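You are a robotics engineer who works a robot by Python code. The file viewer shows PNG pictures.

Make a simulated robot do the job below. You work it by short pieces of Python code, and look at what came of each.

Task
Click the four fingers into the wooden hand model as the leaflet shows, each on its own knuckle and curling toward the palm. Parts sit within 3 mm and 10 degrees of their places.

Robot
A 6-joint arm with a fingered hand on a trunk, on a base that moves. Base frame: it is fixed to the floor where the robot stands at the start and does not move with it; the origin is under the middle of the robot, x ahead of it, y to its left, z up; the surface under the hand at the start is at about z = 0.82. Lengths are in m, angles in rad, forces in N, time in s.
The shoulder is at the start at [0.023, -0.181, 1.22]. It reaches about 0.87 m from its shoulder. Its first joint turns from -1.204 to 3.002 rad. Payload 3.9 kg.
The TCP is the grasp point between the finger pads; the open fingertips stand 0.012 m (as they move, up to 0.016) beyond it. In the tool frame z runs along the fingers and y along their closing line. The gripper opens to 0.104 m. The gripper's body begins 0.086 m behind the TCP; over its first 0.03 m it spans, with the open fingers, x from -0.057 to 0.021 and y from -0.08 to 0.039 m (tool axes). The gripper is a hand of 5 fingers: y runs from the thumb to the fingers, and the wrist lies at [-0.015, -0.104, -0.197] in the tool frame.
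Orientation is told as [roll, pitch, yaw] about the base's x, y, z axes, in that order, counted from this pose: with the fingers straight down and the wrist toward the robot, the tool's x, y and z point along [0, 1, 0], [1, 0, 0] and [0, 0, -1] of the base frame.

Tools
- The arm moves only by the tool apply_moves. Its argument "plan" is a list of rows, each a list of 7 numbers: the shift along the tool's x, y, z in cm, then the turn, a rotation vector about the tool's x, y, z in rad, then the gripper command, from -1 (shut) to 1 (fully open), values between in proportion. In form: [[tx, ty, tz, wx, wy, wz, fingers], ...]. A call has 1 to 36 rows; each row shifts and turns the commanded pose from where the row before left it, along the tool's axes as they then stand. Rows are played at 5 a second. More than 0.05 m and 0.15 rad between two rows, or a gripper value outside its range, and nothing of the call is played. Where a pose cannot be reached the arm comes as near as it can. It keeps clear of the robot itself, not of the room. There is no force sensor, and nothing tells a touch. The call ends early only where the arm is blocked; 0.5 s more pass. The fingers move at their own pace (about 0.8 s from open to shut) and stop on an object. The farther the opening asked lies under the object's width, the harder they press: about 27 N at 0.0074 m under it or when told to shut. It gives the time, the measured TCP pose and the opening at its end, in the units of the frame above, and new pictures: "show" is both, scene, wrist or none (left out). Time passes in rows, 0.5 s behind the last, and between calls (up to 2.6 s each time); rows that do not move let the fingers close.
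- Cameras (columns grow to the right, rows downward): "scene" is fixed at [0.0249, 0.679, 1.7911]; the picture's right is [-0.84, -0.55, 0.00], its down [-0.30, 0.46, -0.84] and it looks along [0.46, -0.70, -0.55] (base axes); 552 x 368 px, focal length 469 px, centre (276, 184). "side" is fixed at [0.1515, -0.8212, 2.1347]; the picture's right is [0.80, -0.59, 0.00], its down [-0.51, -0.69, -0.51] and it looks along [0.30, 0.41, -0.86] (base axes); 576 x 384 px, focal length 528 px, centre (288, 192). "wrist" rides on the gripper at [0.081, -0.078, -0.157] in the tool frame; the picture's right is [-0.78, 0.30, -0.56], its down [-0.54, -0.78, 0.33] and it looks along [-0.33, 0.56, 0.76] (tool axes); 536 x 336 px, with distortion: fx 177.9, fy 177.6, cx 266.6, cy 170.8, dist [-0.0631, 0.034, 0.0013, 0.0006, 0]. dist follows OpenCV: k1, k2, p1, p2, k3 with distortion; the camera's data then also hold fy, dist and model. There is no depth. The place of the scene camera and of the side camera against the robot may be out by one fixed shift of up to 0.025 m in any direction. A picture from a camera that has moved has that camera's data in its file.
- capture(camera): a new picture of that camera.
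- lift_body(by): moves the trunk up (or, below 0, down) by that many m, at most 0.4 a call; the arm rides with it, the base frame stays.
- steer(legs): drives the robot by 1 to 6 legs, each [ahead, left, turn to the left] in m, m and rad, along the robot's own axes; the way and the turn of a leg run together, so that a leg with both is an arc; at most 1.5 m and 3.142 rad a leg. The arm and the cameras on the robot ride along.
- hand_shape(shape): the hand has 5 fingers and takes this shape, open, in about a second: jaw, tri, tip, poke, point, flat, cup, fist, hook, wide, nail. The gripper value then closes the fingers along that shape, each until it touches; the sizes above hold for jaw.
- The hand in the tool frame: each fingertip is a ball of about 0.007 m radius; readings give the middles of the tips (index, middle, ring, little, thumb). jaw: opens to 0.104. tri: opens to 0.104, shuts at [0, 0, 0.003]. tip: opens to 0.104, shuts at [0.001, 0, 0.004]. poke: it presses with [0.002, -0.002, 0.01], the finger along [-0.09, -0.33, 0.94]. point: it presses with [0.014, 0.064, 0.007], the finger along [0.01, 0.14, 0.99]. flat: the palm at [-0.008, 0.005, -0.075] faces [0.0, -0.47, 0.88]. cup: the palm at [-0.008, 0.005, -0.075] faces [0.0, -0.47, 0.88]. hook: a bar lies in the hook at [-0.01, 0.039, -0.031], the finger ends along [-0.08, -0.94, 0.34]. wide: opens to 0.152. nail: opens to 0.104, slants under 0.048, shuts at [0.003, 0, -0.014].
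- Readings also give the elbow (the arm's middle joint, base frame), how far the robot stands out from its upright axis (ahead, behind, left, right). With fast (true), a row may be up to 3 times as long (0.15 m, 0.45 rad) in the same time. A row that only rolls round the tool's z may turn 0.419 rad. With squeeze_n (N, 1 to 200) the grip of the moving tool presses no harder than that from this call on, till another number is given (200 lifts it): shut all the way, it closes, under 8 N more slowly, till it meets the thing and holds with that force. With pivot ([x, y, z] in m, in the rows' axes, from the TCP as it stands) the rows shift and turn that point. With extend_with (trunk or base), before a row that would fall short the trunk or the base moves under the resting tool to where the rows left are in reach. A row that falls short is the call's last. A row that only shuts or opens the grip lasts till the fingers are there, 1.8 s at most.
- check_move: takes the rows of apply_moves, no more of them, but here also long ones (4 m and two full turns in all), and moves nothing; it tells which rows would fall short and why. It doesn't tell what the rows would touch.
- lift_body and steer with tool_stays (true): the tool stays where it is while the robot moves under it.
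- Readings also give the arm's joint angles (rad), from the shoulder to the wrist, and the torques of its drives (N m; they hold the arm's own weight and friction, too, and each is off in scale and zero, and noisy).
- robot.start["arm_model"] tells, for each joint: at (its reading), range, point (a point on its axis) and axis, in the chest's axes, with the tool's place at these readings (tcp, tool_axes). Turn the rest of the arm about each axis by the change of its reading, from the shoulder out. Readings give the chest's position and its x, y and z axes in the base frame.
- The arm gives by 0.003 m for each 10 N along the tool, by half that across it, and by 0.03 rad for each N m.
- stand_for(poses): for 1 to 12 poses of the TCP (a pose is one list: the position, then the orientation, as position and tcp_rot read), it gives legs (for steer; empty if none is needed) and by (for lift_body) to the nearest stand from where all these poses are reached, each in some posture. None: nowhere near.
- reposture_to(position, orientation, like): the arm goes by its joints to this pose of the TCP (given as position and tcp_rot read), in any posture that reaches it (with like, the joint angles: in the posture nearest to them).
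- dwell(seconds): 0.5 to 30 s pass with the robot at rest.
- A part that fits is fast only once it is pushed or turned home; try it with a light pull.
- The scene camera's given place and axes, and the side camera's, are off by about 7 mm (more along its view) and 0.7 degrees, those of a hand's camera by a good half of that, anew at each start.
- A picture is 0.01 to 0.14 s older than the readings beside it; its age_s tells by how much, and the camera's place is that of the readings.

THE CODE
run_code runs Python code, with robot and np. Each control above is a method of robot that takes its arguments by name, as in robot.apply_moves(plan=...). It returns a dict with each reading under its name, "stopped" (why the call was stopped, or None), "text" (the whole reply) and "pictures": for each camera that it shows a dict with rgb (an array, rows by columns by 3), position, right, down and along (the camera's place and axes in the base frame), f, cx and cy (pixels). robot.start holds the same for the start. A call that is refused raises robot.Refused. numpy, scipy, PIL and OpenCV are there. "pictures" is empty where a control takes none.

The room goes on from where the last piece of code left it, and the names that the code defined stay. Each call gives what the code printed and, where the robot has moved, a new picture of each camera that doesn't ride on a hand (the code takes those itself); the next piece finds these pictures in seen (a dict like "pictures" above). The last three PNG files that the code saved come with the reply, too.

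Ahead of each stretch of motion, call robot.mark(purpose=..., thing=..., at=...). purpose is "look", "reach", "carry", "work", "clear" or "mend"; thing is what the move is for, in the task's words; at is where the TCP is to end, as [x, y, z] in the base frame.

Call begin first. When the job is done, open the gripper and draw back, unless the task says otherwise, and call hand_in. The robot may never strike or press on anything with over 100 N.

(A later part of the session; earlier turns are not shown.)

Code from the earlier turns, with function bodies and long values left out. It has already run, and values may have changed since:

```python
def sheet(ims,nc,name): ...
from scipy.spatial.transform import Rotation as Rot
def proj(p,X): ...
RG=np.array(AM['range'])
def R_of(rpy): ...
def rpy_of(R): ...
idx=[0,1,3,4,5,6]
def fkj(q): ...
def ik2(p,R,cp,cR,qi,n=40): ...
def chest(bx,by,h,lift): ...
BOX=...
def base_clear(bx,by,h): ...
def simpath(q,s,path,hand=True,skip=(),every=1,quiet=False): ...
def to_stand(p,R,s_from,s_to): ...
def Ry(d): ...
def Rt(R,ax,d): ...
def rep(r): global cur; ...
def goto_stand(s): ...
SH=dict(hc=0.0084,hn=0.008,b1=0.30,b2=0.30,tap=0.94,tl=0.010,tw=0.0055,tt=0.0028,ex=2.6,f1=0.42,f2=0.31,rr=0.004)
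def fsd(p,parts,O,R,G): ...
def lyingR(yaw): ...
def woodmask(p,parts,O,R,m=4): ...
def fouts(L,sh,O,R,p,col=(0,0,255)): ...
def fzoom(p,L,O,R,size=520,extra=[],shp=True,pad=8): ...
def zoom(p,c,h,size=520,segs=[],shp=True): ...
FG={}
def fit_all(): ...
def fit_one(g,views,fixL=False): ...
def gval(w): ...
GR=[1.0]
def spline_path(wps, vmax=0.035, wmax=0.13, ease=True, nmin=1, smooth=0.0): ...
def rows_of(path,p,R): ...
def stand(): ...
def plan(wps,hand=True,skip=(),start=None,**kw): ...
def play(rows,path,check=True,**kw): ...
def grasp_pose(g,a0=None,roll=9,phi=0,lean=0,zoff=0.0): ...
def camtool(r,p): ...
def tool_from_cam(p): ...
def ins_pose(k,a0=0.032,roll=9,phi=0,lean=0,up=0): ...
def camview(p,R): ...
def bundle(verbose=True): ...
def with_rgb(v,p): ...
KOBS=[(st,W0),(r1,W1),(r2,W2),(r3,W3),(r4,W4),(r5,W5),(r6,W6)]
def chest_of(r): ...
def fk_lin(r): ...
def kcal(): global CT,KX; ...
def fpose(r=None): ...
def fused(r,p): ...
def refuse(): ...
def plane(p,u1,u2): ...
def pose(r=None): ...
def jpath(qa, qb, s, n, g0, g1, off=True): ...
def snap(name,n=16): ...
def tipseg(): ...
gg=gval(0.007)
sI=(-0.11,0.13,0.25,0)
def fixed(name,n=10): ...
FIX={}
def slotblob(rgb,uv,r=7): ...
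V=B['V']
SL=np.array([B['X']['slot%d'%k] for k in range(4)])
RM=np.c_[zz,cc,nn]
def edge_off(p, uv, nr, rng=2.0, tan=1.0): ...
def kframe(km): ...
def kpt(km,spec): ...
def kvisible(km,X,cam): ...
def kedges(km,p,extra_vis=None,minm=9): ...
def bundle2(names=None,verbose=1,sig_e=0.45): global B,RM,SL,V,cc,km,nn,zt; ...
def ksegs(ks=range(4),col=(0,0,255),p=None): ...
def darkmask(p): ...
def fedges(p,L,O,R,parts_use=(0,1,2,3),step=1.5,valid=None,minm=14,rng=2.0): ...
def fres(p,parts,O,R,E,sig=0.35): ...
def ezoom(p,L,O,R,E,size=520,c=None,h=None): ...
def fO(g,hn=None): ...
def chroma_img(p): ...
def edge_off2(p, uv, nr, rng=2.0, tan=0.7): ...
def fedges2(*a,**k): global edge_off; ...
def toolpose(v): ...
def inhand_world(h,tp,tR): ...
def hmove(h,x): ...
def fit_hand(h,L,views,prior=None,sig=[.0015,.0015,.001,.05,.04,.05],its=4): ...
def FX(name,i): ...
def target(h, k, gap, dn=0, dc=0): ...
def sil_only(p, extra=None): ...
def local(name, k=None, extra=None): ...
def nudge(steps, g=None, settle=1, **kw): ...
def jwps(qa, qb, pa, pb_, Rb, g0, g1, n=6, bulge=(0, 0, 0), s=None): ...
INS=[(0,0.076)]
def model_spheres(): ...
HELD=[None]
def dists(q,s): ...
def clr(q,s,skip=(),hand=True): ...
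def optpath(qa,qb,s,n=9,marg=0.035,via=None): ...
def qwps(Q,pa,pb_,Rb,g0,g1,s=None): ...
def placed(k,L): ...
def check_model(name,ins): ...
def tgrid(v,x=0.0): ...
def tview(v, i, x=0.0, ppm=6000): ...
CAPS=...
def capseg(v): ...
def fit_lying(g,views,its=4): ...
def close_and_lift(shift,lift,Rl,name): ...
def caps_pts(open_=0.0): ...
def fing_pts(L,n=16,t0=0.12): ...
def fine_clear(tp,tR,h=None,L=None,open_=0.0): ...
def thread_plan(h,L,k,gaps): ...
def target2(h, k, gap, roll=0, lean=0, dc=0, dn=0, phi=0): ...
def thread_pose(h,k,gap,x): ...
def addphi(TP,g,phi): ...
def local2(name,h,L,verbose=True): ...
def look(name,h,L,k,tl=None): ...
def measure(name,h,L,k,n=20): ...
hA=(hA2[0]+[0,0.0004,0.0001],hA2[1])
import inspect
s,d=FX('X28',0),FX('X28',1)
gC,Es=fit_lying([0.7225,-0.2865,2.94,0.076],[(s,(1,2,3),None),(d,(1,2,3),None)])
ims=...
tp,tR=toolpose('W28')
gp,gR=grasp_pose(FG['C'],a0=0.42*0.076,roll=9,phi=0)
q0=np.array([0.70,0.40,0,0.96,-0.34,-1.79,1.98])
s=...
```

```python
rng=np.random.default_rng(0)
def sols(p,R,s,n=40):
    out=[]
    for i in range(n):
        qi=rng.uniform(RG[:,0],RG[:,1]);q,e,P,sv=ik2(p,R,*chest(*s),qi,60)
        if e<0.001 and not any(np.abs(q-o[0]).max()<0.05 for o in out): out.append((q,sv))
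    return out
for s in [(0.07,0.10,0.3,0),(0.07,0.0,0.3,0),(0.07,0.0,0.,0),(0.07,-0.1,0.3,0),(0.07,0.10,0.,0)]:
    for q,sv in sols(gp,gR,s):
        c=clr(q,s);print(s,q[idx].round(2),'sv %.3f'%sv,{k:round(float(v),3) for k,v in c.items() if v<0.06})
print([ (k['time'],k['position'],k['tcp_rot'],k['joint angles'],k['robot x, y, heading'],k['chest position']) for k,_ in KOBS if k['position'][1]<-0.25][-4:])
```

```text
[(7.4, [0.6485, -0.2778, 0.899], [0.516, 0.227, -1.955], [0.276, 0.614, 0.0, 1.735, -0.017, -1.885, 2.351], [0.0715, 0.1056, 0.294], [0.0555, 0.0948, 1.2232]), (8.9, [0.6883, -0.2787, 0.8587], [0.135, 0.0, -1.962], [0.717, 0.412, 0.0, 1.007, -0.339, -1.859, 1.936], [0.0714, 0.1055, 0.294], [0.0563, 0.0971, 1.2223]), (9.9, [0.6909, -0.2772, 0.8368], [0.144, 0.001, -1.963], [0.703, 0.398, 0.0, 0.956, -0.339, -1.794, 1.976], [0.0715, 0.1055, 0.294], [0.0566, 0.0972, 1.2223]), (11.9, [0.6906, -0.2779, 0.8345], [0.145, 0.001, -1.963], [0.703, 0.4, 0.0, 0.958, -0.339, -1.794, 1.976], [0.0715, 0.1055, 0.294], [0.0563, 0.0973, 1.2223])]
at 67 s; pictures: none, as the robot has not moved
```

```python
q0=np.array([0.703, 0.4, 0.0, 0.958, -0.339, -1.794, 1.976])
print(np.degrees(rpy_of(gR)), gR.round(2), R_of([0.145, 0.001, -1.963]).round(2))
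for s in [(0.0715,0.1055,0.294,0),(0.09,0.08,0.2,0),(0.09,0.05,0.3,0),(0.1,0.05,0.1,0)]:
  q=q0.copy()
  for phi in (10,8,6,4,2,0):
    gp,gR=grasp_pose(FG['C'],a0=0.42*0.076,roll=9,phi=phi)
    q,e,P,sv=ik2(gp,gR,*chest(*s),q);c=clr(q,s)
    print(s,phi,np.degrees(rpy_of(gR)).round(1),q[idx].round(2),'e %.4f sv %.3f'%(e,sv),{k:round(float(v),3) for k,v in c.items() if v<0.06},'base',round(base_clear(*s[:3]),3))
```

```text
[   0.        0.     -110.2876] [[ 0.94 -0.35  0.  ]
 [-0.35 -0.94  0.  ]
 [ 0.    0.   -1.  ]] [[ 0.91 -0.38  0.13]
 [-0.38 -0.92 -0.05]
 [ 0.14 -0.   -0.99]]
(0.0715, 0.1055, 0.294, 0) 10 [  10.     0.  -110.3] [-0.24  0.61  0.04  0.63 -2.01  3.  ] e 0.0774 sv 0.034 {'table': 0.006} base 0.053
(0.0715, 0.1055, 0.294, 0) 8 [   8.     0.  -110.3] [-0.26  0.62  0.03  0.74 -2.01  3.  ] e 0.0733 sv 0.034 {'table': 0.006} base 0.053
(0.0715, 0.1055, 0.294, 0) 6 [   6.     0.  -110.3] [-0.27  0.64  0.03  0.83 -2.01  2.99] e 0.0782 sv 0.034 {'table': -0.001} base 0.053
(0.0715, 0.1055, 0.294, 0) 4 [   4.     0.  -110.3] [-0.28  0.64  0.03  0.89 -2.01  2.92] e 0.0881 sv 0.034 {'table': -0.002} base 0.053
(0.0715, 0.1055, 0.294, 0) 2 [   2.    -0.  -110.3] [-0.29  0.65  0.03  0.95 -2.01  2.85] e 0.0989 sv 0.035 {'table': -0.002} base 0.053
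(0.0715, 0.1055, 0.294, 0) 0 [   0.     0.  -110.3] [-0.3   0.65  0.03  1.01 -2.01  2.79] e 0.1099 sv 0.035 {'table': -0.002} base 0.053
(0.09, 0.08, 0.2, 0) 10 [  10.     0.  -110.3] [-0.24  0.78  0.08  0.68 -2.01  3.  ] e 0.0788 sv 0.036 {'table': 0.006} base 0.05
(0.09, 0.08, 0.2, 0) 8 [   8.     0.  -110.3] [-0.25  0.79  0.03  0.78 -2.01  3.  ] e 0.0748 sv 0.035 {'table': 0.006} base 0.05
(0.09, 0.08, 0.2, 0) 6 [   6.     0.  -110.3] [-0.27  0.8   0.03  0.87 -2.01  3.  ] e 0.0723 sv 0.036 {'table': 0.006} base 0.05
(0.09, 0.08, 0.2, 0) 4 [   4.     0.  -110.3] [-0.28  0.81  0.03  0.94 -2.01  2.95] e 0.0783 sv 0.036 {'table': -0.001} base 0.05
(0.09, 0.08, 0.2, 0) 2 [   2.    -0.  -110.3] [-0.29  0.81  0.03  1.   -2.01  2.89] e 0.0871 sv 0.037 {'table': -0.002} base 0.05
(0.09, 0.08, 0.2, 0) 0 [   0.     0.  -110.3] [-0.3   0.81  0.03  1.05 -2.01  2.82] e 0.0967 sv 0.037 {'table': -0.002} base 0.05
(0.09, 0.05, 0.3, 0) 10 [  10.     0.  -110.3] [-0.17  0.68  0.23  0.55 -2.01  3.  ] e 0.1037 sv 0.037 {'table': 0.006} base 0.039
(0.09, 0.05, 0.3, 0) 8 [   8.     0.  -110.3] [-0.19  0.7   0.18  0.65 -2.01  3.  ] e 0.0917 sv 0.036 {'table': 0.006} base 0.039
(0.09, 0.05, 0.3, 0) 6 [   6.     0.  -110.3] [-0.2   0.71  0.13  0.75 -2.01  3.  ] e 0.0857 sv 0.036 {'table': 0.006} base 0.039
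(0.09, 0.05, 0.3, 0) 4 [   4.     0.  -110.3] [-0.21  0.72  0.07  0.84 -2.01  3.  ] e 0.0875 sv 0.035 {'table': 0.006} base 0.039
(0.09, 0.05, 0.3, 0) 2 [   2.    -0.  -110.3] [-0.23  0.73  0.03  0.92 -2.01  2.99] e 0.0902 sv 0.035 {'table': 0.006} base 0.039
(0.09, 0.05, 0.3, 0) 0 [   0.     0.  -110.3] [-0.25  0.74  0.03  0.98 -2.01  2.92] e 0.0904 sv 0.036 {'table': 0.006} base 0.039
(0.1, 0.05, 0.1, 0) 10 [  10.     0.  -110.3] [-0.26  0.99  0.04  0.82 -2.01  3.  ] e 0.0771 sv 0.037 {'table': 0.006} base 0.052
(0.1, 0.05, 0.1, 0) 8 [   8.     0.  -110.3] [-0.27  0.99  0.03  0.9  -2.01  3.  ] e 0.0716 sv 0.038 {'table': 0.006} base 0.052
(0.1, 0.05, 0.1, 0) 6 [   6.     0.  -110.3] [-0.29  0.99  0.03  0.98 -2.01  3.  ] e 0.0730 sv 0.039 {'table': 0.001} base 0.052
(0.1, 0.05, 0.1, 0) 4 [   4.     0.  -110.3] [-0.3   1.    0.03  1.04 -2.01  2.95] e 0.0807 sv 0.039 {'table': -0.002} base 0.052
(0.1, 0.05, 0.1, 0) 2 [   2.    -0.  -110.3] [-0.31  1.    0.03  1.09 -2.01  2.88] e 0.0898 sv 0.040 {'table': -0.002} base 0.052
(0.1, 0.05, 0.1, 0) 0 [   0.     0.  -110.3] [-0.31  1.    0.03  1.13 -2.01  2.83] e 0.0993 sv 0.041 {'table': -0.002} base 0.052
at 67 s; pictures: none, as the robot has not moved
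```

```python
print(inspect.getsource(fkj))
import types
used=set()
for k,f in list(globals().items()):
    if isinstance(f,types.FunctionType) and f.__globals__ is globals():
        def walk(co):
            import dis
            for ins in dis.get_instructions(co):
                if ins.opname=='LOAD_GLOBAL': used.add(ins.argval)
            for c_ in co.co_consts:
                if isinstance(c_,types.CodeType): walk(c_)
        walk(f.__code__)
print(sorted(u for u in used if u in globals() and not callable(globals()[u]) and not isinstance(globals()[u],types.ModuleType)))
print(robot.start['arm_model'])
```

```text
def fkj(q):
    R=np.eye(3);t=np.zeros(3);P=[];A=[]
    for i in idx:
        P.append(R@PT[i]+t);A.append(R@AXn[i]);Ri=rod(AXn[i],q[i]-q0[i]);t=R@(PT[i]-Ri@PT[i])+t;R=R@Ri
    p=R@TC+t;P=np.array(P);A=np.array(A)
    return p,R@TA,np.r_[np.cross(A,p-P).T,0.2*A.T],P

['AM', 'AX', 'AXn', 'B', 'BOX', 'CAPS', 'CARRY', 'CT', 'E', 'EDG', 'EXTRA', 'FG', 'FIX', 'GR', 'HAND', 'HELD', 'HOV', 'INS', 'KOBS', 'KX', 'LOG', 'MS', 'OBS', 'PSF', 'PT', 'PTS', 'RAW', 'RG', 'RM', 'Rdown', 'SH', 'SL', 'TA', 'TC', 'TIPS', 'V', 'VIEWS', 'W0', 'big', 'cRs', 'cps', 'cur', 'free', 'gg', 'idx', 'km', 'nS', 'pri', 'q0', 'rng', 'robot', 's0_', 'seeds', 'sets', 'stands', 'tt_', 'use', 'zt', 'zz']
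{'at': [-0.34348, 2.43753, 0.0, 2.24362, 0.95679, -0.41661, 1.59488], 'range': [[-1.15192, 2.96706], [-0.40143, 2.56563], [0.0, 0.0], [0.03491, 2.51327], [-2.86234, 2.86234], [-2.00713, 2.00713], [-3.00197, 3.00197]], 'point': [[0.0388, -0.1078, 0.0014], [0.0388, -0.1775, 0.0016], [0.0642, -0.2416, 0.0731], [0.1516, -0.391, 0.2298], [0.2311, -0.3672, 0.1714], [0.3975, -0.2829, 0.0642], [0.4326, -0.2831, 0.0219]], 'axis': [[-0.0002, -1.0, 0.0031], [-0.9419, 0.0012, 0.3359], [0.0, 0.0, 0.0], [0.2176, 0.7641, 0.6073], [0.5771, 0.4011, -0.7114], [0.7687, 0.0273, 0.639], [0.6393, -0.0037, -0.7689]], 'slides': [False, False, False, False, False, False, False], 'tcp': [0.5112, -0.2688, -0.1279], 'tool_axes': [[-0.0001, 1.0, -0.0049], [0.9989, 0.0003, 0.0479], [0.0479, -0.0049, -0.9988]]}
at 67 s; pictures: none, as the robot has not moved
```

```python
q0=np.array(robot.start['arm_model']['at'],float)
print(fpose()[0],cur['position'])
qC=np.array([0.703, 0.4, 0.0, 0.958, -0.339, -1.794, 1.976])
for s in [(0.0715,0.1055,0.294,0),(0.07,0.13,0.25,0),(0.07,0.06,0.25,0),(0.04,0.08,0.25,0),(0.09,0.1,0.25,0)]:
  q=qC.copy()
  for phi in (8,4,0):
    gp,gR=grasp_pose(FG['C'],a0=0.42*0.076,roll=9,phi=phi)
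    q,e,P,sv=ik2(gp,gR,*chest(*s),q);c=clr(q,s)
    q2,e2,_,_=ik2(gp+[0,0,0.024],gR,*chest(*s),q);c2=clr(q2,s)
    print(s,phi,q[idx].round(2),'e %.4f sv %.3f'%(e,sv),{k:round(float(v),3) for k,v in c.items() if v<0.06},'| up',q2[5].round(2),{k:round(float(v),3) for k,v in c2.items() if v<0.06},'base',round(base_clear(*s[:3]),3))
```

```text
[0.509  0.0861 1.0324] [0.5085, 0.087, 1.0325]
(0.0715, 0.1055, 0.294, 0) 8 [ 0.71  0.41  0.93 -0.33 -1.75  1.95] e 0.0000 sv 0.067 {'table': 0.015} | up -1.81 {'table': 0.039, 'shelf': 0.048} base 0.053
(0.0715, 0.1055, 0.294, 0) 4 [ 0.77  0.41  0.82 -0.33 -1.76  1.9 ] e 0.0000 sv 0.059 {'table': 0.016} | up -1.82 {'table': 0.04, 'shelf': 0.042} base 0.053
(0.0715, 0.1055, 0.294, 0) 0 [ 0.85  0.4   0.69 -0.34 -1.75  1.86] e 0.0000 sv 0.048 {'table': 0.017} | up -1.82 {'table': 0.041, 'shelf': 0.04} base 0.053
(0.07, 0.13, 0.25, 0) 8 [ 0.78  0.39  0.81 -0.36 -1.67  1.92] e 0.0000 sv 0.059 {'table': 0.015} | up -1.74 {'table': 0.039, 'shelf': 0.048} base 0.043
(0.07, 0.13, 0.25, 0) 4 [ 0.85  0.39  0.69 -0.37 -1.67  1.88] e 0.0000 sv 0.049 {'table': 0.016} | up -1.74 {'table': 0.04, 'shelf': 0.042} base 0.043
(0.07, 0.13, 0.25, 0) 0 [ 0.95  0.38  0.51 -0.38 -1.64  1.85] e 0.0001 sv 0.034 {'table': 0.017} | up -1.72 {'table': 0.041, 'shelf': 0.04} base 0.043
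(0.07, 0.06, 0.25, 0) 8 [ 0.76  0.27  0.89 -0.44 -1.77  1.97] e 0.0000 sv 0.069 {'table': 0.015} | up -1.83 {'table': 0.039, 'shelf': 0.048} base 0.064
(0.07, 0.06, 0.25, 0) 4 [ 0.83  0.27  0.79 -0.43 -1.78  1.93] e 0.0000 sv 0.060 {'table': 0.016} | up -1.84 {'table': 0.04, 'shelf': 0.042} base 0.064
(0.07, 0.06, 0.25, 0) 0 [ 0.9   0.27  0.66 -0.42 -1.77  1.91] e 0.0000 sv 0.049 {'table': 0.017} | up -1.84 {'table': 0.041, 'shelf': 0.04} base 0.064
(0.04, 0.08, 0.25, 0) 8 [ 0.93  0.29  0.58 -0.46 -1.61  1.99] e 0.0000 sv 0.042 {'table': 0.015} | up -1.68 {'table': 0.039, 'shelf': 0.048} base 0.093
(0.04, 0.08, 0.25, 0) 4 [ 1.05  0.29  0.37 -0.47 -1.57  1.98] e 0.0000 sv 0.023 {'table': 0.016} | up -1.66 {'table': 0.04, 'shelf': 0.042} base 0.093
(0.04, 0.08, 0.25, 0) 0 [ 1.25  0.29  0.03 -0.5  -1.46  2.01] e 0.1191 sv 0.004 {'table': 0.032, 'shelf': 0.048} | up -1.51 {'table': 0.041, 'shelf': 0.04} base 0.093
(0.09, 0.1, 0.25, 0) 8 [ 0.68  0.36  1.01 -0.37 -1.79  1.93] e 0.0000 sv 0.076 {'table': 0.015} | up -1.85 {'table': 0.039, 'shelf': 0.048} base 0.039
(0.09, 0.1, 0.25, 0) 4 [ 0.73  0.35  0.92 -0.36 -1.8   1.89] e 0.0000 sv 0.068 {'table': 0.016} | up -1.86 {'table': 0.04, 'shelf': 0.042} base 0.039
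(0.09, 0.1, 0.25, 0) 0 [ 0.8   0.35  0.81 -0.36 -1.81  1.85] e 0.0000 sv 0.059 {'table': 0.017} | up -1.87 {'table': 0.041, 'shelf': 0.04} base 0.039
at 67 s; pictures: none, as the robot has not moved
```

```python
def hprior(g,**kw):
    gp_,gR_=grasp_pose(g,**kw);gp_=gp_-[0,0,0.0007];O_,R_=fO(g);return gR_.T@(O_-gp_),gR_.T@R_
print(hprior(FG['A'],a0=0.42*0.0875,roll=9),hA)
print('hB',globals().get('hB'))
for a0 in (0.032,0.035):
 for roll in (5,9,13):
  for phi in (0,4,8):
    h=hprior(FG['C'],a0=a0,roll=roll,phi=phi)
    o=[]
    for gap in (0,0.014):
        c=fine_clear(*target2(h,2,gap),h,0.076);o.append({str(a):round(float(v)*1e3,1) for a,v in c.items() if v<0.012})
    print(a0,roll,phi,o)
```

```text
(array([ 0.0363, -0.0057,  0.0036]), array([[-0.9877, -0.1564,  0.    ],
       [ 0.1564, -0.9877,  0.    ],
       [ 0.    ,  0.    ,  1.    ]])) (array([ 0.0363, -0.004 ,  0.0035]), array([[-0.9879, -0.1546, -0.011 ],
       [ 0.1548, -0.9874, -0.033 ],
       [-0.0058, -0.0343,  0.9994]]))
hB None
0.032 5 0 [{'thumb': 2.6, 'index': 7.6, 'middle': 7.7, 'ring': 4.7, 'little': 1.9, 'held': 4.8}, {'thumb': 1.4, 'index': 7.7, 'middle': 10.6, 'ring': 7.8, 'little': 9.8, 'held': 4.8}]
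0.032 5 4 [{'thumb': 2.8, 'index': 7.3, 'middle': 8.3, 'ring': 6.2, 'little': 3.4, 'held': 4.8}, {'thumb': 1.1, 'index': 7.4, 'middle': 11.2, 'ring': 9.3, 'little': 11.2, 'held': 4.8}]
0.032 5 8 [{'thumb': 3.0, 'index': 6.9, 'middle': 8.9, 'ring': 7.7, 'little': 5.3, 'held': 4.8}, {'thumb': 0.9, 'index': 7.1, 'middle': 11.8, 'ring': 10.8, 'held': 4.8}]
0.032 9 0 [{'thumb': 2.4, 'index': 7.8, 'middle': 7.2, 'ring': 3.5, 'little': -0.5, 'held': 4.8}, {'thumb': 1.6, 'index': 7.9, 'middle': 10.2, 'ring': 6.6, 'little': 7.6, 'held': 4.8}]
0.032 9 4 [{'thumb': 2.6, 'index': 7.4, 'middle': 7.9, 'ring': 5.0, 'little': 1.3, 'held': 4.8}, {'thumb': 1.5, 'index': 7.6, 'middle': 10.8, 'ring': 8.2, 'little': 8.9, 'held': 4.8}]
0.032 9 8 [{'thumb': 3.0, 'index': 7.1, 'middle': 8.5, 'ring': 6.5, 'little': 3.4, 'held': 4.8}, {'thumb': 1.3, 'index': 7.3, 'middle': 11.4, 'ring': 9.7, 'little': 10.5, 'held': 4.8}]
0.032 13 0 [{'thumb': 2.2, 'index': 8.0, 'middle': 6.8, 'ring': 2.2, 'little': -2.7, 'held': 4.8}, {'thumb': 1.6, 'index': 8.1, 'middle': 9.7, 'ring': 5.5, 'little': 5.2, 'held': 4.8}]
0.032 13 4 [{'thumb': 2.4, 'index': 7.6, 'middle': 7.5, 'ring': 3.7, 'little': -0.8, 'held': 4.8}, {'thumb': 1.6, 'index': 7.8, 'middle': 10.3, 'ring': 7.1, 'little': 6.6, 'held': 4.8}]
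0.032 13 8 [{'thumb': 2.7, 'index': 7.3, 'middle': 8.1, 'ring': 5.2, 'little': 1.4, 'held': 4.8}, {'thumb': 1.6, 'index': 7.5, 'middle': 10.9, 'ring': 8.6, 'little': 8.3, 'held': 4.8}]
0.035 5 0 [{'thumb': 2.7, 'index': 7.6, 'middle': 8.2, 'ring': 5.2, 'little': 3.4, 'held': 4.8}, {'thumb': 0.5, 'index': 7.8, 'middle': 11.1, 'ring': 8.8, 'little': 11.6, 'held': 4.8}]
0.035 5 4 [{'thumb': 2.7, 'index': 7.3, 'middle': 8.8, 'ring': 6.8, 'little': 5.0, 'held': 4.8}, {'thumb': 0.4, 'index': 7.5, 'middle': 11.7, 'ring': 10.3, 'held': 4.8}]
0.035 5 8 [{'thumb': 2.8, 'index': 7.0, 'middle': 9.5, 'ring': 8.3, 'little': 6.9, 'held': 4.8}, {'thumb': 0.2, 'index': 7.3, 'ring': 11.7, 'held': 4.8}]
0.035 9 0 [{'thumb': 2.7, 'index': 7.9, 'middle': 7.9, 'ring': 4.1, 'little': 1.3, 'held': 4.8}, {'thumb': 0.7, 'index': 8.2, 'middle': 10.8, 'ring': 7.7, 'little': 9.3, 'held': 4.8}]
0.035 9 4 [{'thumb': 2.7, 'index': 7.6, 'middle': 8.6, 'ring': 5.5, 'little': 2.9, 'held': 4.8}, {'thumb': 0.6, 'index': 7.9, 'middle': 11.4, 'ring': 9.2, 'little': 10.7, 'held': 4.8}]
0.035 9 8 [{'thumb': 2.8, 'index': 7.3, 'middle': 9.2, 'ring': 7.1, 'little': 4.8, 'held': 4.8}, {'thumb': 0.6, 'index': 7.6, 'middle': 12.0, 'ring': 10.8, 'held': 4.8}]
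0.035 13 0 [{'thumb': 2.3, 'index': 8.2, 'middle': 7.5, 'ring': 2.8, 'little': -1.1, 'held': 4.8}, {'thumb': 0.9, 'index': 8.5, 'middle': 10.4, 'ring': 6.7, 'little': 7.0, 'held': 4.8}]
0.035 13 4 [{'thumb': 2.7, 'index': 7.8, 'middle': 8.0, 'ring': 4.4, 'little': 0.7, 'held': 4.8}, {'thumb': 0.7, 'index': 8.3, 'middle': 11.0, 'ring': 8.2, 'little': 8.2, 'held': 4.8}]
0.035 13 8 [{'thumb': 2.9, 'index': 7.4, 'middle': 8.7, 'ring': 5.9, 'little': 2.8, 'held': 4.8}, {'thumb': 0.7, 'index': 8.0, 'middle': 11.6, 'ring': 9.8, 'little': 9.8, 'held': 4.8}]
at 67 s; pictures: none, as the robot has not moved
```

```python
GP=dict(a0=0.033,roll=5,phi=3)
sC=(0.08,0.09,0.255,0)
gp,gR=grasp_pose(FG['C'],**GP);qg,e,_,sv=ik2(gp,gR,*chest(*sC),qC);print(qg.round(2),e,sv,base_clear(*sC[:3]),np.degrees(rpy_of(gR)))
pp=gp+[-0.03,0.002,0.05];pR=Ry(-18)@gR
qp,e,_,sv=ik2(pp,pR,*chest(*sC),qg);print(qp.round(2),e,sv,{k:round(float(v),3) for k,v in clr(qp,sC).items()})
s=stand();print(s)
for t in np.linspace(0,1,5):
    st=tuple(np.array(s)+(np.array(sC)-s)*t);print(t,{k:round(float(v),3) for k,v in clr(qp,st).items() if v<0.1})
tp,tR=pose();g1=gval(0.05)
W=[(tp+RM@[0.003,0.001,-0.02],Rt(tR,'y',1),g1),(tp+RM@[0.012,0.001,-0.05],Rt(tR,'y',5),g1),(tp+RM@[0.014,0,-0.075],Rt(tR,'y',7),g1)]
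qa,_=simpath(np.array(cur['joint angles']),s,[(w[0],w[1]) for w in W])
Q=optpath(qa,qp,s,n=10)
cp,cR=chest(*s)
for q in Q: 
    a,b,J,_=fkj(q);print(q[idx].round(2),(cp+cR@a).round(3),'sv %.3f'%np.linalg.svd(J)[1][-1],{k:round(float(v),3) for k,v in clr(q,s).items() if v<0.06})
```

```text
[ 0.75  0.34  0.    0.9  -0.38 -1.77  1.83] 1.4625330538948573e-05 0.06734296749676906 0.05315588131856794 [   3.        0.     -106.2876]
[ 0.43  0.44  0.    1.53 -0.25 -1.87  1.99] 8.744789349869322e-05 0.08762928767197105 {'table': 0.058, 'shelf': 0.041, 'leaf': 0.063, 'wall': 0.215, 'model': 0.156, 'self': 0.083}
(-0.1067, 0.1322, 0.255, 0.000500000000000167)
0.0 {'table': 0.058, 'model': 0.081, 'self': 0.083}
0.25 {'table': 0.058, 'model': 0.089, 'self': 0.083}
0.5 {'table': 0.058, 'shelf': 0.099, 'self': 0.083}
0.75 {'table': 0.058, 'shelf': 0.063, 'leaf': 0.087, 'self': 0.083}
1.0 {'table': 0.058, 'shelf': 0.041, 'leaf': 0.063, 'self': 0.083}
0 [0.49  0.08  1.035] [ 0.12  0.49  2.13  1.28 -0.59 -2.  ] e 0.0000 mg 0.38 sv 0.045 model 0.009
1 [0.461 0.073 1.044] [ 0.05  0.58  2.25  1.17 -0.59 -1.78] e 0.0000 mg 0.26 sv 0.046 model 0.02
2 [0.436 0.068 1.046] [-0.03  0.66  2.34  1.11 -0.55 -1.66] e 0.0000 mg 0.18 sv 0.045 model 0.041
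[-0.03  0.66  2.34  1.11 -0.55 -1.66] [0.436 0.068 1.046] sv 0.045 {'model': 0.041}
[-0.02  0.74  2.37  0.9  -0.69 -1.29] [0.436 0.041 1.036] sv 0.049 {'model': 0.034}
[-0.01  0.78  2.38  0.73 -0.84 -0.92] [0.44  0.007 1.026] sv 0.042 {'model': 0.034}
[ 0.02  0.77  2.35  0.58 -0.98 -0.55] [ 0.446 -0.028  1.013] sv 0.039 {'model': 0.041}
[ 0.06  0.74  2.29  0.44 -1.11 -0.19] [ 0.454 -0.064  0.998] sv 0.041 {}
[ 0.11  0.69  2.21  0.32 -1.25  0.18] [ 0.461 -0.097  0.981] sv 0.046 {}
[ 0.17  0.64  2.11  0.2  -1.39  0.54] [ 0.469 -0.129  0.963] sv 0.053 {}
[ 0.23  0.59  1.99  0.08 -1.52  0.9 ] [ 0.474 -0.158  0.942] sv 0.062 {}
[ 0.29  0.54  1.86 -0.03 -1.65  1.26] [ 0.478 -0.186  0.922] sv 0.071 {}
[ 0.36  0.48  1.7  -0.14 -1.77  1.62] [ 0.478 -0.212  0.901] sv 0.080 {}
[ 0.43  0.44  1.53 -0.25 -1.87  1.99] [ 0.474 -0.236  0.883] sv 0.088 {'table': 0.058}
at 67 s; pictures: none, as the robot has not moved
```

```python
robot.mark(purpose='clear',thing='middle finger',at=[float(v) for v in W[-1][0]])
tp,tR=pose();dn=tR.T@np.array([0,0,-0.0015])*100
rows0=[[*map(float,dn),0,0,0,gg],[0,0,0,0,0,0,gval(0.025)],[0,0,0,0,0,0,gval(0.042)]]
GR[0]=gval(0.046)
rows,path=plan(W,start=(tp+[0,0,0.0],tR),vmax=0.02)
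r=play(rows0+rows,path)
fixed('X29',12);check_model('X29',INS)
```

```text
5 rows [-0.03  0.66  2.34  1.11 -0.55 -1.66] {'mg': 0.18, 'sv': 0.045, 'e': 0.0, 'model': 0.01}
check: every row is in reach
fingertips at the last pose, as now bent (base frame): [[0.435, 0.08, 1.042], [0.437, 0.079, 1.058], [0.438, 0.077, 1.074], [0.429, 0.071, 1.092], [0.441, 0.059, 1.044]]
t 70.2 stopped None | p [0.4327, 0.0683, 1.0495] rot [-1.447, -0.152, 1.848] w 0.0494 
 q [-0.016, 0.621, 0.0, 2.347, 1.089, -0.59, -1.662] base [-0.1067, 0.1322, 0.255] chest [-0.1253, 0.1257, 1.2235] [0.9679, 0.2471, -0.0463] 
 tq [6.91, 7.4, 0.15, 6.13, -0.52, 1.15, 0.23]
 err mm [-3.1  1.2  2.3] deg [-0.03 -0.34  0.08]
 tips [[0.0062, 0.0318, 0.0042], [-0.0109, 0.0324, 0.0045], [-0.0262, 0.032, 0.0004], [-0.0427, 0.0339, -0.0113], [0.0002, -0.0327, 0.0026]]
at 70 s; pictures: scene, side, a.png
```

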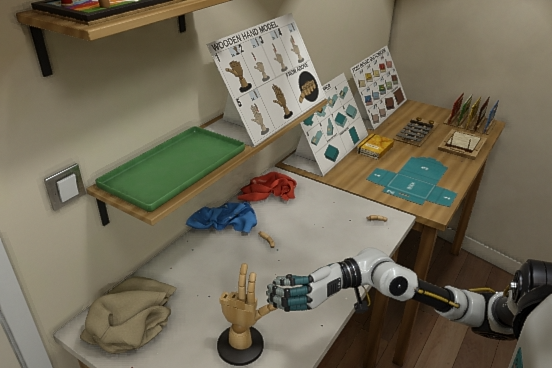

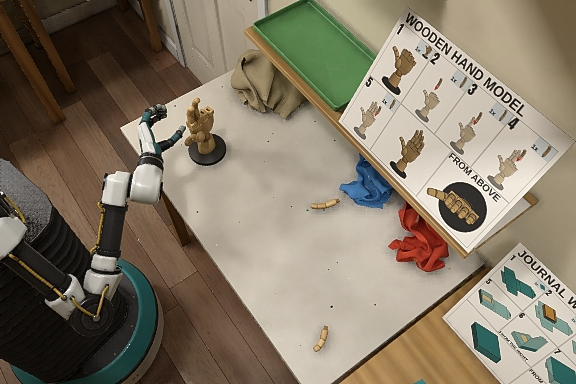

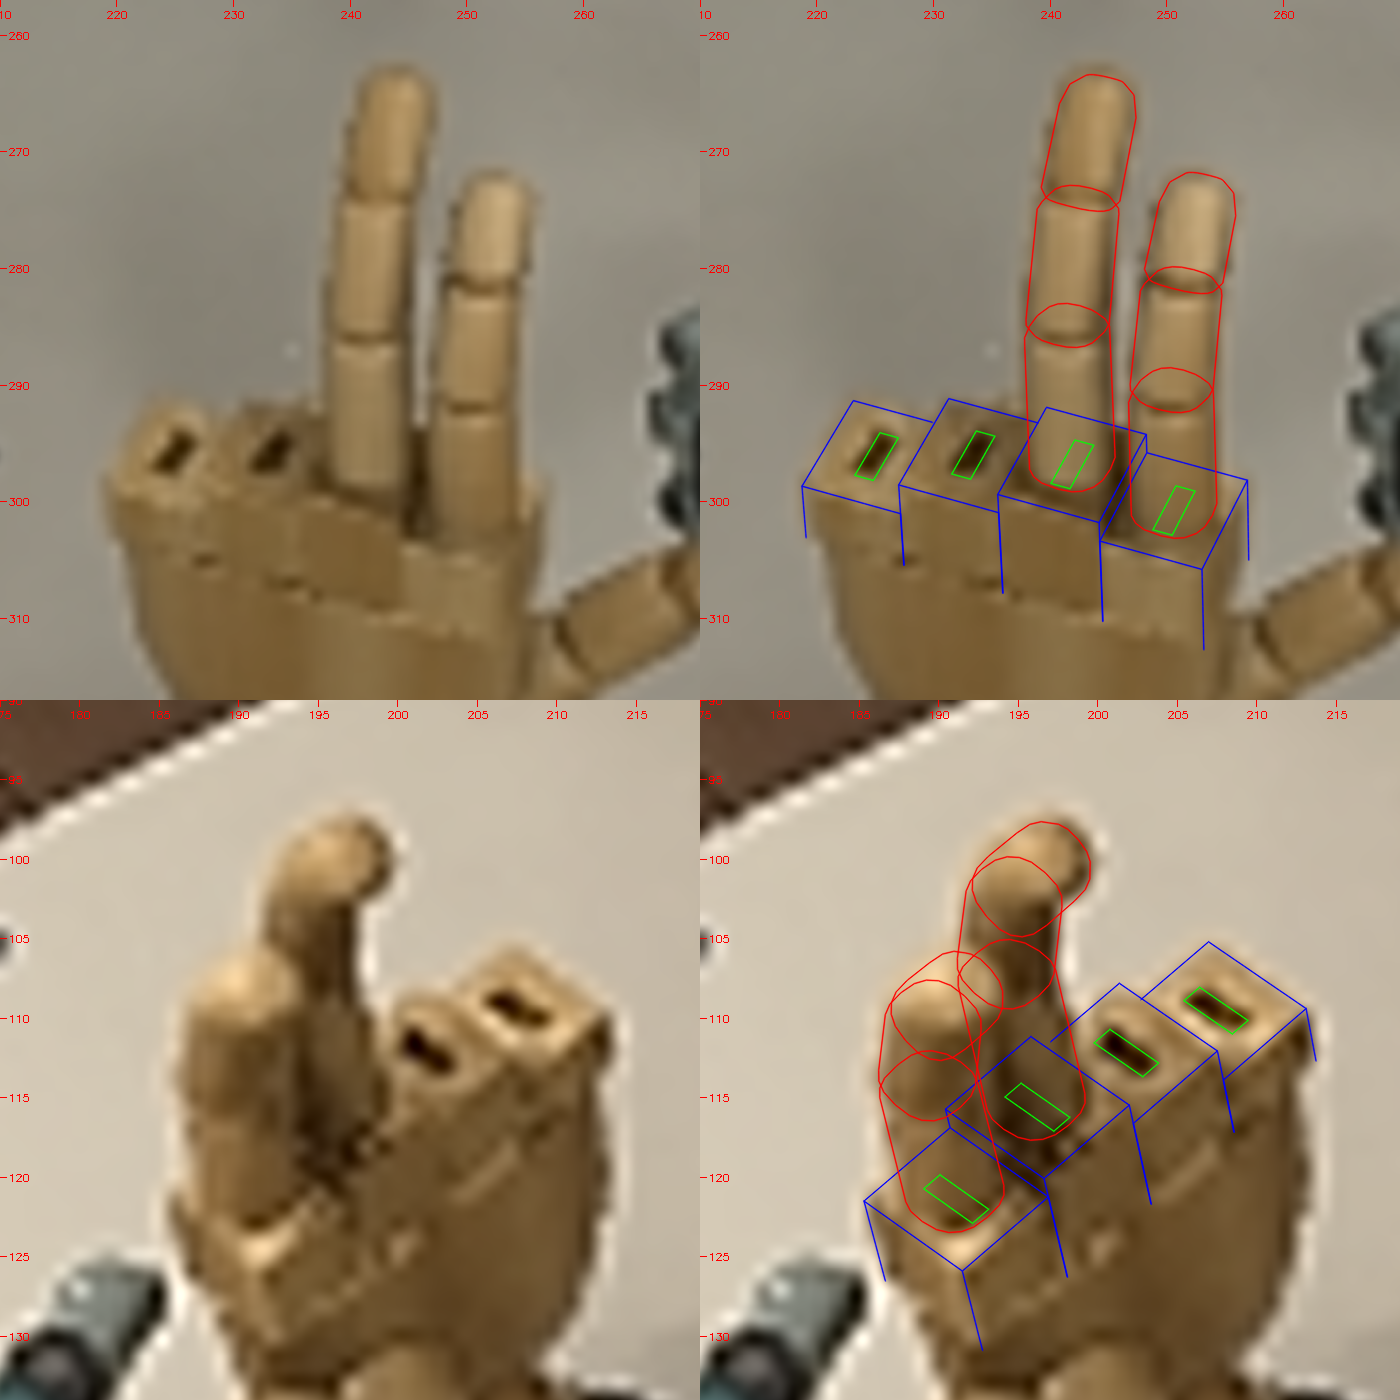

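```python
s=stand();qa=np.array(cur['joint angles']);Q=optpath(qa,qp,s,n=10)
pb_,Rb_=to_stand(pp,pR,sC,s)
wps=qwps(Q,pose()[0],pb_,Rb_,GR[0],gval(0.036))
rows,path=plan(wps,wmax=0.14)
robot.mark(purpose='reach',thing='ring finger',at=[float(v) for v in gp])
c=robot.check_move(plan=rows);print(c['text'][:200])
if len(rows)<=36 and 'every row is in reach' in c['text']:
    r=play(rows,path,check=False)
    print({k:round(float(v),3) for k,v in clr(np.array(cur['joint angles']),sC).items()})
    r=rep(robot.steer(legs=[goto_stand(sC)]))
    q=snap('W30',12);fixed('W30',6)
    cC=proj(q,fO(FG['C'])[0]+fO(FG['C'])[1]@[0.033,0.005,0])[0]
    sheet([zoom(q,cC,45,700),zoom(q,cC,45,700,fouts(0.076,SH,*fO(FG['C']),q,(255,0,0)))],2,'a.png')
```

```text
30 rows [ 0.43  0.44  1.53 -0.25 -1.86  1.99] {'mg': 0.13, 'sv': 0.041, 'e': 0.0001, 'table': 0.058, 'model': 0.031}
every row is in reach
fingertips at the last pose, as now bent (base frame): [[0.475, -0.268, 0.875], [0.46, -0.264, 0.87], [0.444, -0.259, 0.867], [0.425, -0.257, 0.873], [0.487, -0.204, 0.88]]
t 76.7 stopped None | p [0.4782, -0.2371, 0.8784] rot [0.352, 0.084, -1.841] w 0.0361 
 q [0.452, 0.415, 0.0, 1.51, -0.279, -1.857, 1.976] base [-0.1067, 0.1322, 0.255] chest [-0.125, 0.1247, 1.2229] [0.9678, 0.2471, -0.0472] 
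 tq [12.24, 7.38, 0.25, 5.73, -1.43, 0.07, 0.11]
 err mm [ 2.5 -0.8 -2.4] deg [-0.18  0.1   0.04]
 tips [[0.0058, 0.0248, 0.004], [-0.0113, 0.0247, 0.0036], [-0.027, 0.0266, 0.0014], [-0.0418, 0.0275, -0.0117], [-0.0001, -0.0261, 0.0033]]
{'table': 0.058, 'shelf': 0.04, 'leaf': 0.065, 'wall': 0.211, 'model': 0.148, 'self': 0.079}
leg [ 0.17   -0.0879] 0.0
t 79.2 stopped None | p [0.6679, -0.2777, 0.8799] rot [0.354, 0.084, -1.836] w 0.0361 
 q [0.452, 0.414, 0.0, 1.511, -0.279, -1.859, 1.974] base [0.0777, 0.0859, 0.254] chest [0.0651, 0.0813, 1.2219] [0.9667, 0.2515, -0.047] 
 tq [11.55, 7.94, 0.14, 5.9, -1.38, 0.17, 0.15]
kcal rms [0.0008 0.0008 0.0009 0.0012 0.0013 0.0011] 64
W30 fk [ 0.6677 -0.2771  0.8792] cam [ 0.6669 -0.2773  0.8801] read [0.6679, -0.2777, 0.8799]
at 79 s; pictures: scene, side, a.png
```

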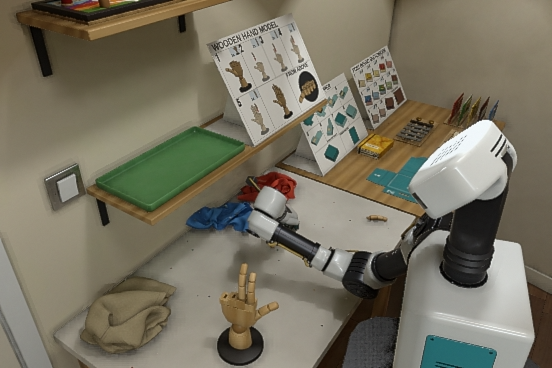

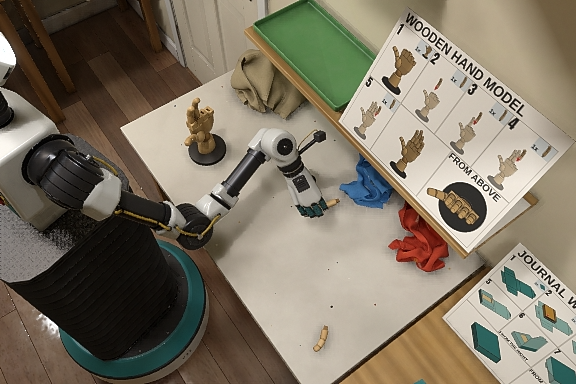

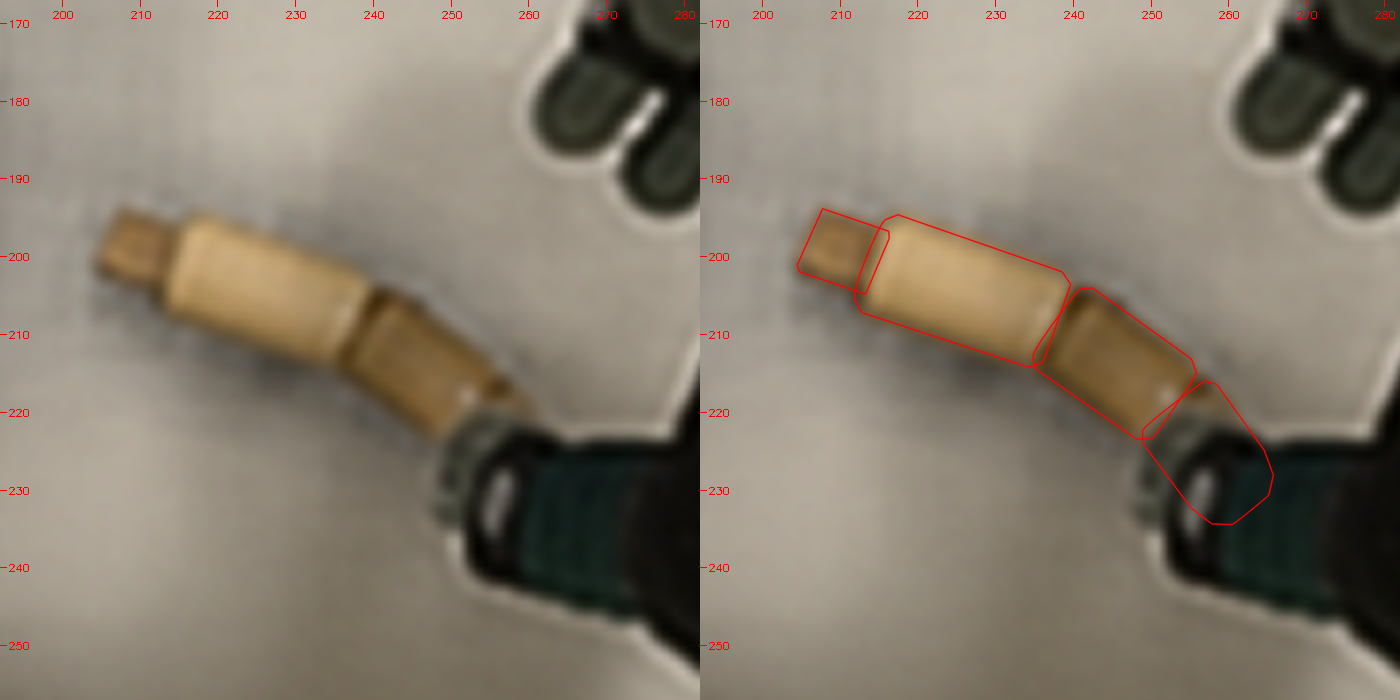

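```python
tp,tR=pose();gz=gp.copy();gz[2]=0.8306
W=[(gp+[-0.008,0.0005,0.028],Ry(-5)@gR,GR[0]),(gp+[0,0,0.012],gR,GR[0])]
rows,path=plan(W,vmax=0.015,wmax=0.08)
r2,p2=plan([(gz,gR,GR[0])],start=(W[-1][0],gR),vmax=0.005,ease=False)
r=play(rows+r2+[[0,0,0,0,0,0,GR[0]]],path+p2)
q=snap('W31',12);tp,tR=toolpose('W31');O,R=fO(FG['C'])
print('finger in tool',tR.T@(O-tp),'want',gR.T@(O-gp), 'rot',np.degrees(Rot.from_matrix(tR@gR.T).as_rotvec()))
sheet([zoom(q,(250,203),45,700),zoom(q,(250,203),45,700,fouts(0.076,SH,O,R,q,(255,0,0)))],2,'a.png')
```

```text
5 rows [ 0.77  0.34  0.92 -0.39 -1.8   1.82] {'mg': 0.15, 'sv': 0.069, 'e': 0.0, 'table': 0.028, 'shelf': 0.047}
3 rows [ 0.76  0.33  0.88 -0.38 -1.77  1.84] {'mg': 0.22, 'sv': 0.066, 'e': 0.0, 'table': 0.015, 'shelf': 0.059}
check: every row is in reach
fingertips at the last pose, as now bent (base frame): [[0.689, -0.306, 0.828], [0.673, -0.301, 0.827], [0.657, -0.298, 0.829], [0.641, -0.295, 0.841], [0.698, -0.256, 0.829]]
t 81.0 stopped None | p [0.6902, -0.2808, 0.8318] rot [0.051, -0.001, -1.855] w 0.0361 
 q [0.744, 0.337, 0.0, 0.92, -0.384, -1.791, 1.829] base [0.0777, 0.086, 0.254] chest [0.0656, 0.0815, 1.2219] [0.9667, 0.2515, -0.0475] 
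 tq [14.2, 5.18, 0.22, 6.18, -1.16, 0.09, 0.21]
 err mm [ 1.4 -1.2  1.5] deg [ 0.    0.14 -0.1 ]
 tips [[0.0058, 0.0248, 0.004], [-0.0113, 0.0247, 0.0036], [-0.027, 0.0266, 0.0014], [-0.0418, 0.0275, -0.0117], [-0.0001, -0.0261, 0.0033]]
kcal rms [0.0009 0.0008 0.0009 0.0012 0.0013 0.0011] 66
W31 fk [ 0.6917 -0.2813  0.832 ] cam [ 0.6902 -0.2798  0.8316] read [0.6902, -0.2808, 0.8318]
finger in tool [ 0.032  -0.0033  0.0054] want [ 0.0328 -0.0029  0.006 ] rot [ 0.0026  0.1666 -0.0781]
at 81 s; pictures: scene, side, a.png
```

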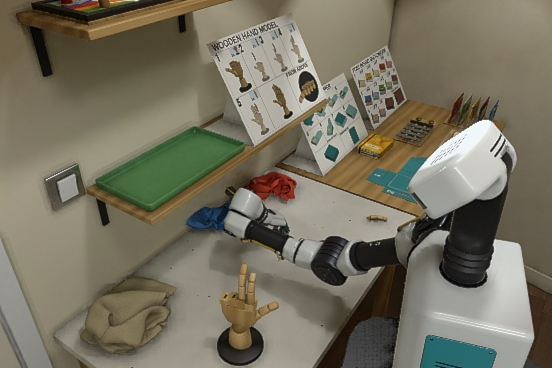

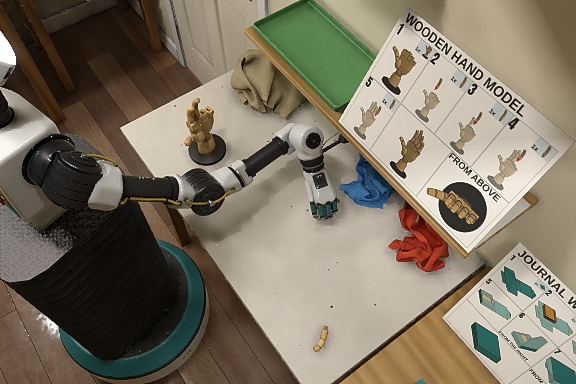

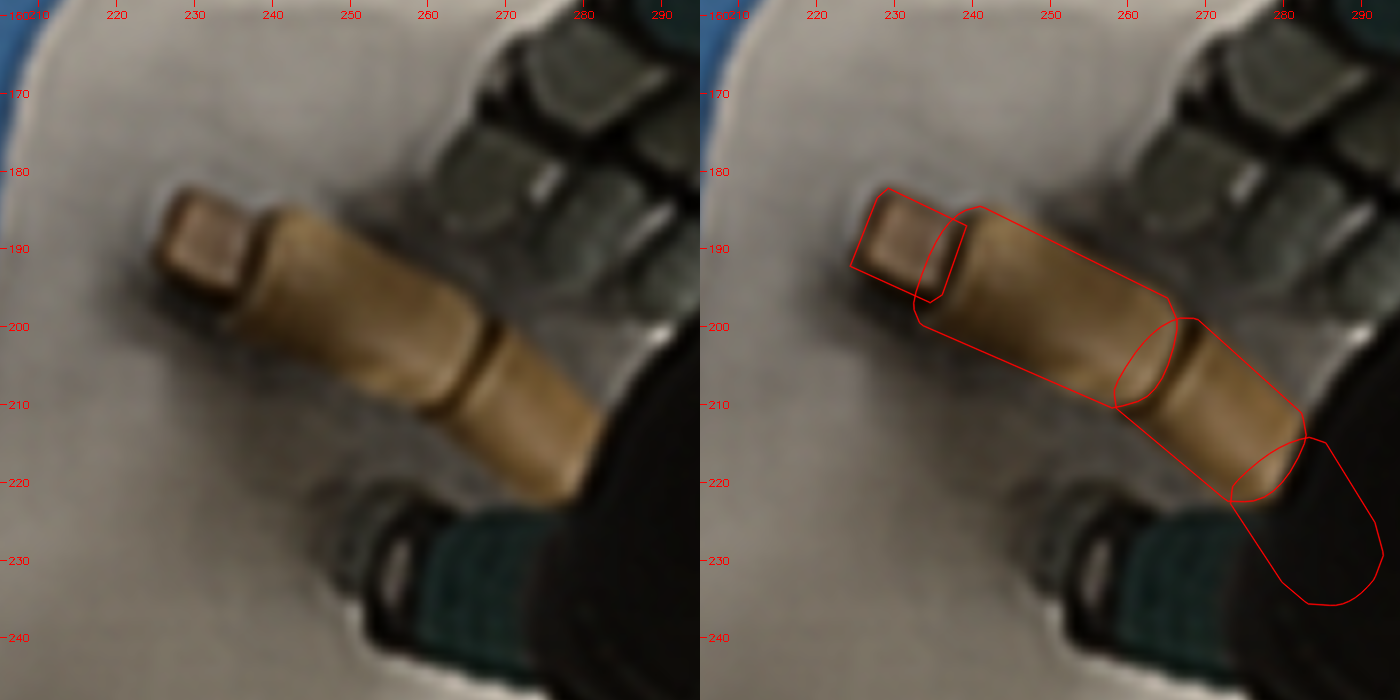

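```python
CARRY=['ring finger',[float(v) for v in target(hprior(FG['C'],**GP),2,0)[0]]]
close_and_lift(list(gR@[-0.0007,0,0]+[0,0,-0.0004]),np.array([-0.022,0.002,0.042]),Ry(-14),'W32')
```

```text
t 82.7 stopped None | p [0.6914, -0.2805, 0.8319] rot [0.051, -0.001, -1.855] w 0.0177 
 q [0.738, 0.335, 0.0, 0.927, -0.382, -1.792, 1.829] base [0.0777, 0.0859, 0.254] chest [0.0656, 0.0814, 1.2219] [0.9667, 0.2514, -0.0475] 
 tq [14.88, 5.7, 0.23, 5.57, -1.0, -0.12, 0.1]
[[0.0057, 0.0165, 0.0032], [-0.0113, 0.0152, 0.0024], [-0.0266, 0.013, 0.0004], [-0.0432, 0.0134, -0.0126], [0.0013, -0.0098, 0.0012]]
kcal rms [0.0009 0.0008 0.001  0.0013 0.0013 0.0011] 68
W32a fk [ 0.6907 -0.28    0.8306] cam [ 0.6899 -0.2808  0.8328] read [0.6914, -0.2805, 0.8319]
8 rows [ 0.51  0.4   1.4  -0.29 -1.86  1.93] {'mg': 0.14, 'sv': 0.067, 'e': 0.0, 'table': 0.018, 'shelf': 0.052}
t 84.6 stopped None | p [0.6675, -0.2791, 0.8724] rot [0.284, 0.071, -1.844] w 0.0161 
 q [0.496, 0.405, 0.0, 1.435, -0.284, -1.876, 1.934] base [0.0777, 0.086, 0.254] chest [0.0652, 0.0813, 1.2219] [0.9667, 0.2515, -0.0471] 
 tq [12.19, 8.1, 0.15, 6.21, -1.28, 0.0, 0.17]
 err mm [ 0.2 -0.6 -0.1] deg [ 0.1  -0.16  0.09]
 tips [[0.0067, 0.0145, 0.0044], [-0.0113, 0.0152, 0.0024], [-0.028, 0.0121, 0.0002], [-0.0426, 0.0133, -0.0115], [0.0013, -0.0098, 0.0012]]
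kcal rms [0.0009 0.0008 0.001  0.0013 0.0013 0.0011] 70
W32b fk [ 0.6687 -0.2786  0.8725] cam [ 0.6673 -0.2785  0.8722] read [0.6675, -0.2791, 0.8724]
at 85 s; pictures: scene, side, a.png
```

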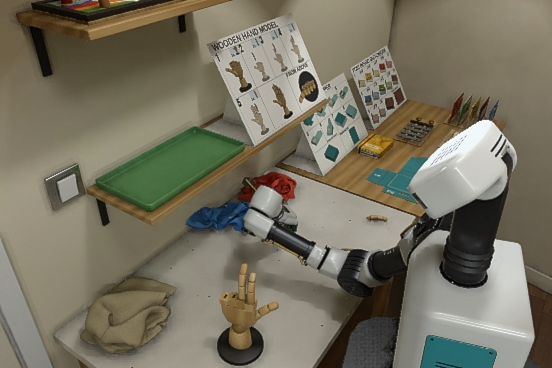

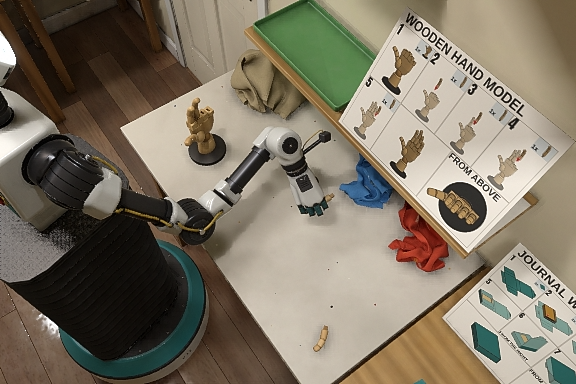

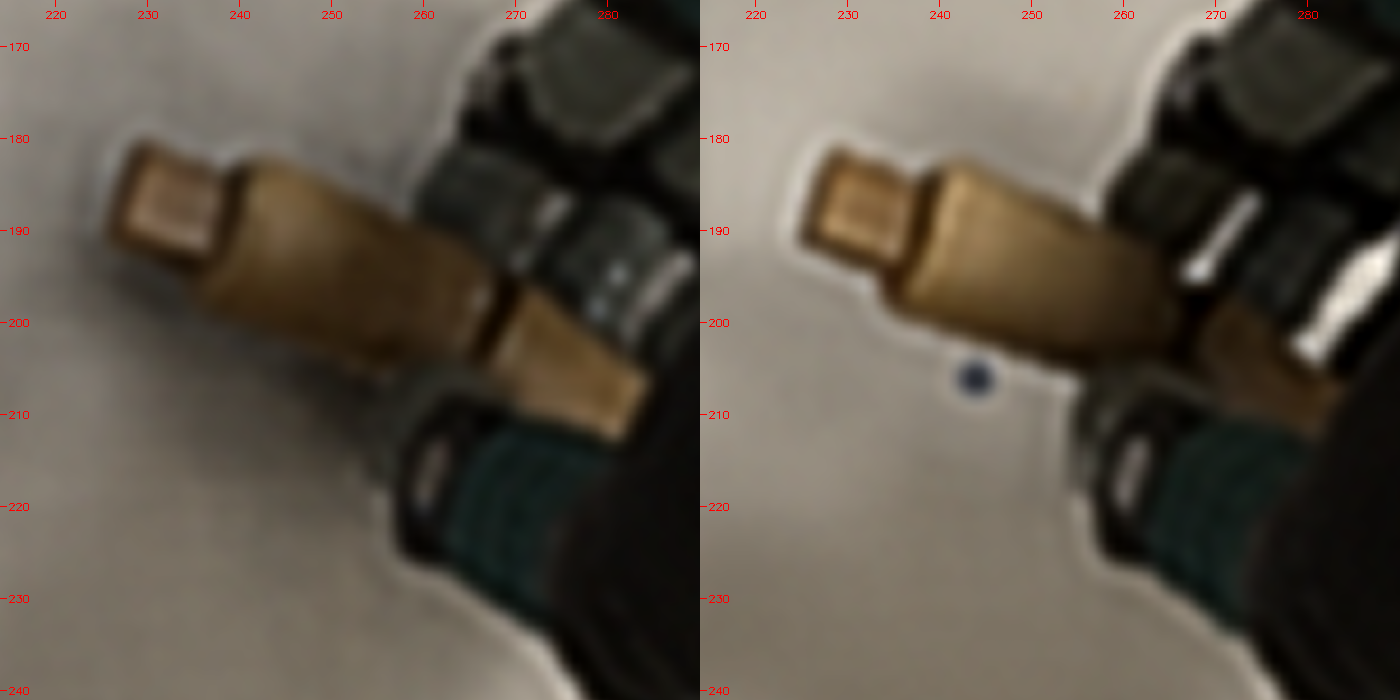

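```python
HELD[0]=1
qn=np.array(cur['joint angles']);s=stand()
print([round(float(min(clr(qn,tuple(np.array(s)+(np.array(sI)-s)*t)).values())),3) for t in np.linspace(0,1,5)])
r=rep(robot.steer(legs=[goto_stand(sI)]));print(r['fingertips'])
q=snap('W33',16);fixed('W33',10)
tp,tR=toolpose('W32a');O,R=fO(FG['C']);hC0=(tR.T@(O-tp)+[0,0.002,0],tR.T@R);print(hC0)
ims=[]
for p,hw in ((q,40),(FX('W33',0),22),(FX('W33',1),22)):
    O,R=inhand_world(hC0,*toolpose('W33'));c=proj(p,O+R@[0.025,0.003,0])[0]
    ims.append(zoom(p,c,hw,520,fouts(0.076,SH,O,R,p,(255,0,0))))
for p,hw in ((q,40),(FX('W33',0),22),(FX('W33',1),22)):
    c=proj(p,O+R@[0.025,0.003,0])[0];ims.append(zoom(p,c,hw,520))
sheet(ims,3,'a.png')
```

```text
[0.049, 0.051, 0.051, 0.051, 0.051]
leg [-0.1708  0.0894] -0.0040000000000000036
t 86.9 stopped None | p [0.4795, -0.2409, 0.8717] rot [0.289, 0.065, -1.854] w 0.0161 
 q [0.496, 0.4, 0.0, 1.433, -0.295, -1.871, 1.936] base [-0.1055, 0.134, 0.245] chest [-0.1195, 0.1261, 1.2228] [0.9695, 0.2403, -0.0475] 
 tq [12.79, 7.45, 0.22, 6.02, -1.39, 0.07, 0.13]
[[0.0067, 0.0145, 0.0044], [-0.0113, 0.0152, 0.0024], [-0.028, 0.0121, 0.0002], [-0.0426, 0.0133, -0.0115], [0.0013, -0.0098, 0.0012]]
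kcal rms [0.0009 0.0008 0.001  0.0012 0.0014 0.0011] 72
W33 fk [ 0.4802 -0.2402  0.8729] cam [ 0.4789 -0.2422  0.872 ] read [0.4795, -0.2409, 0.8717]
(array([ 0.0331, -0.0007,  0.0047]), array([[-0.9951, -0.0862, -0.0494],
       [ 0.0863, -0.9963,  0.0003],
       [-0.0492, -0.0039,  0.9988]]))
at 87 s; pictures: scene, side, a.png
```

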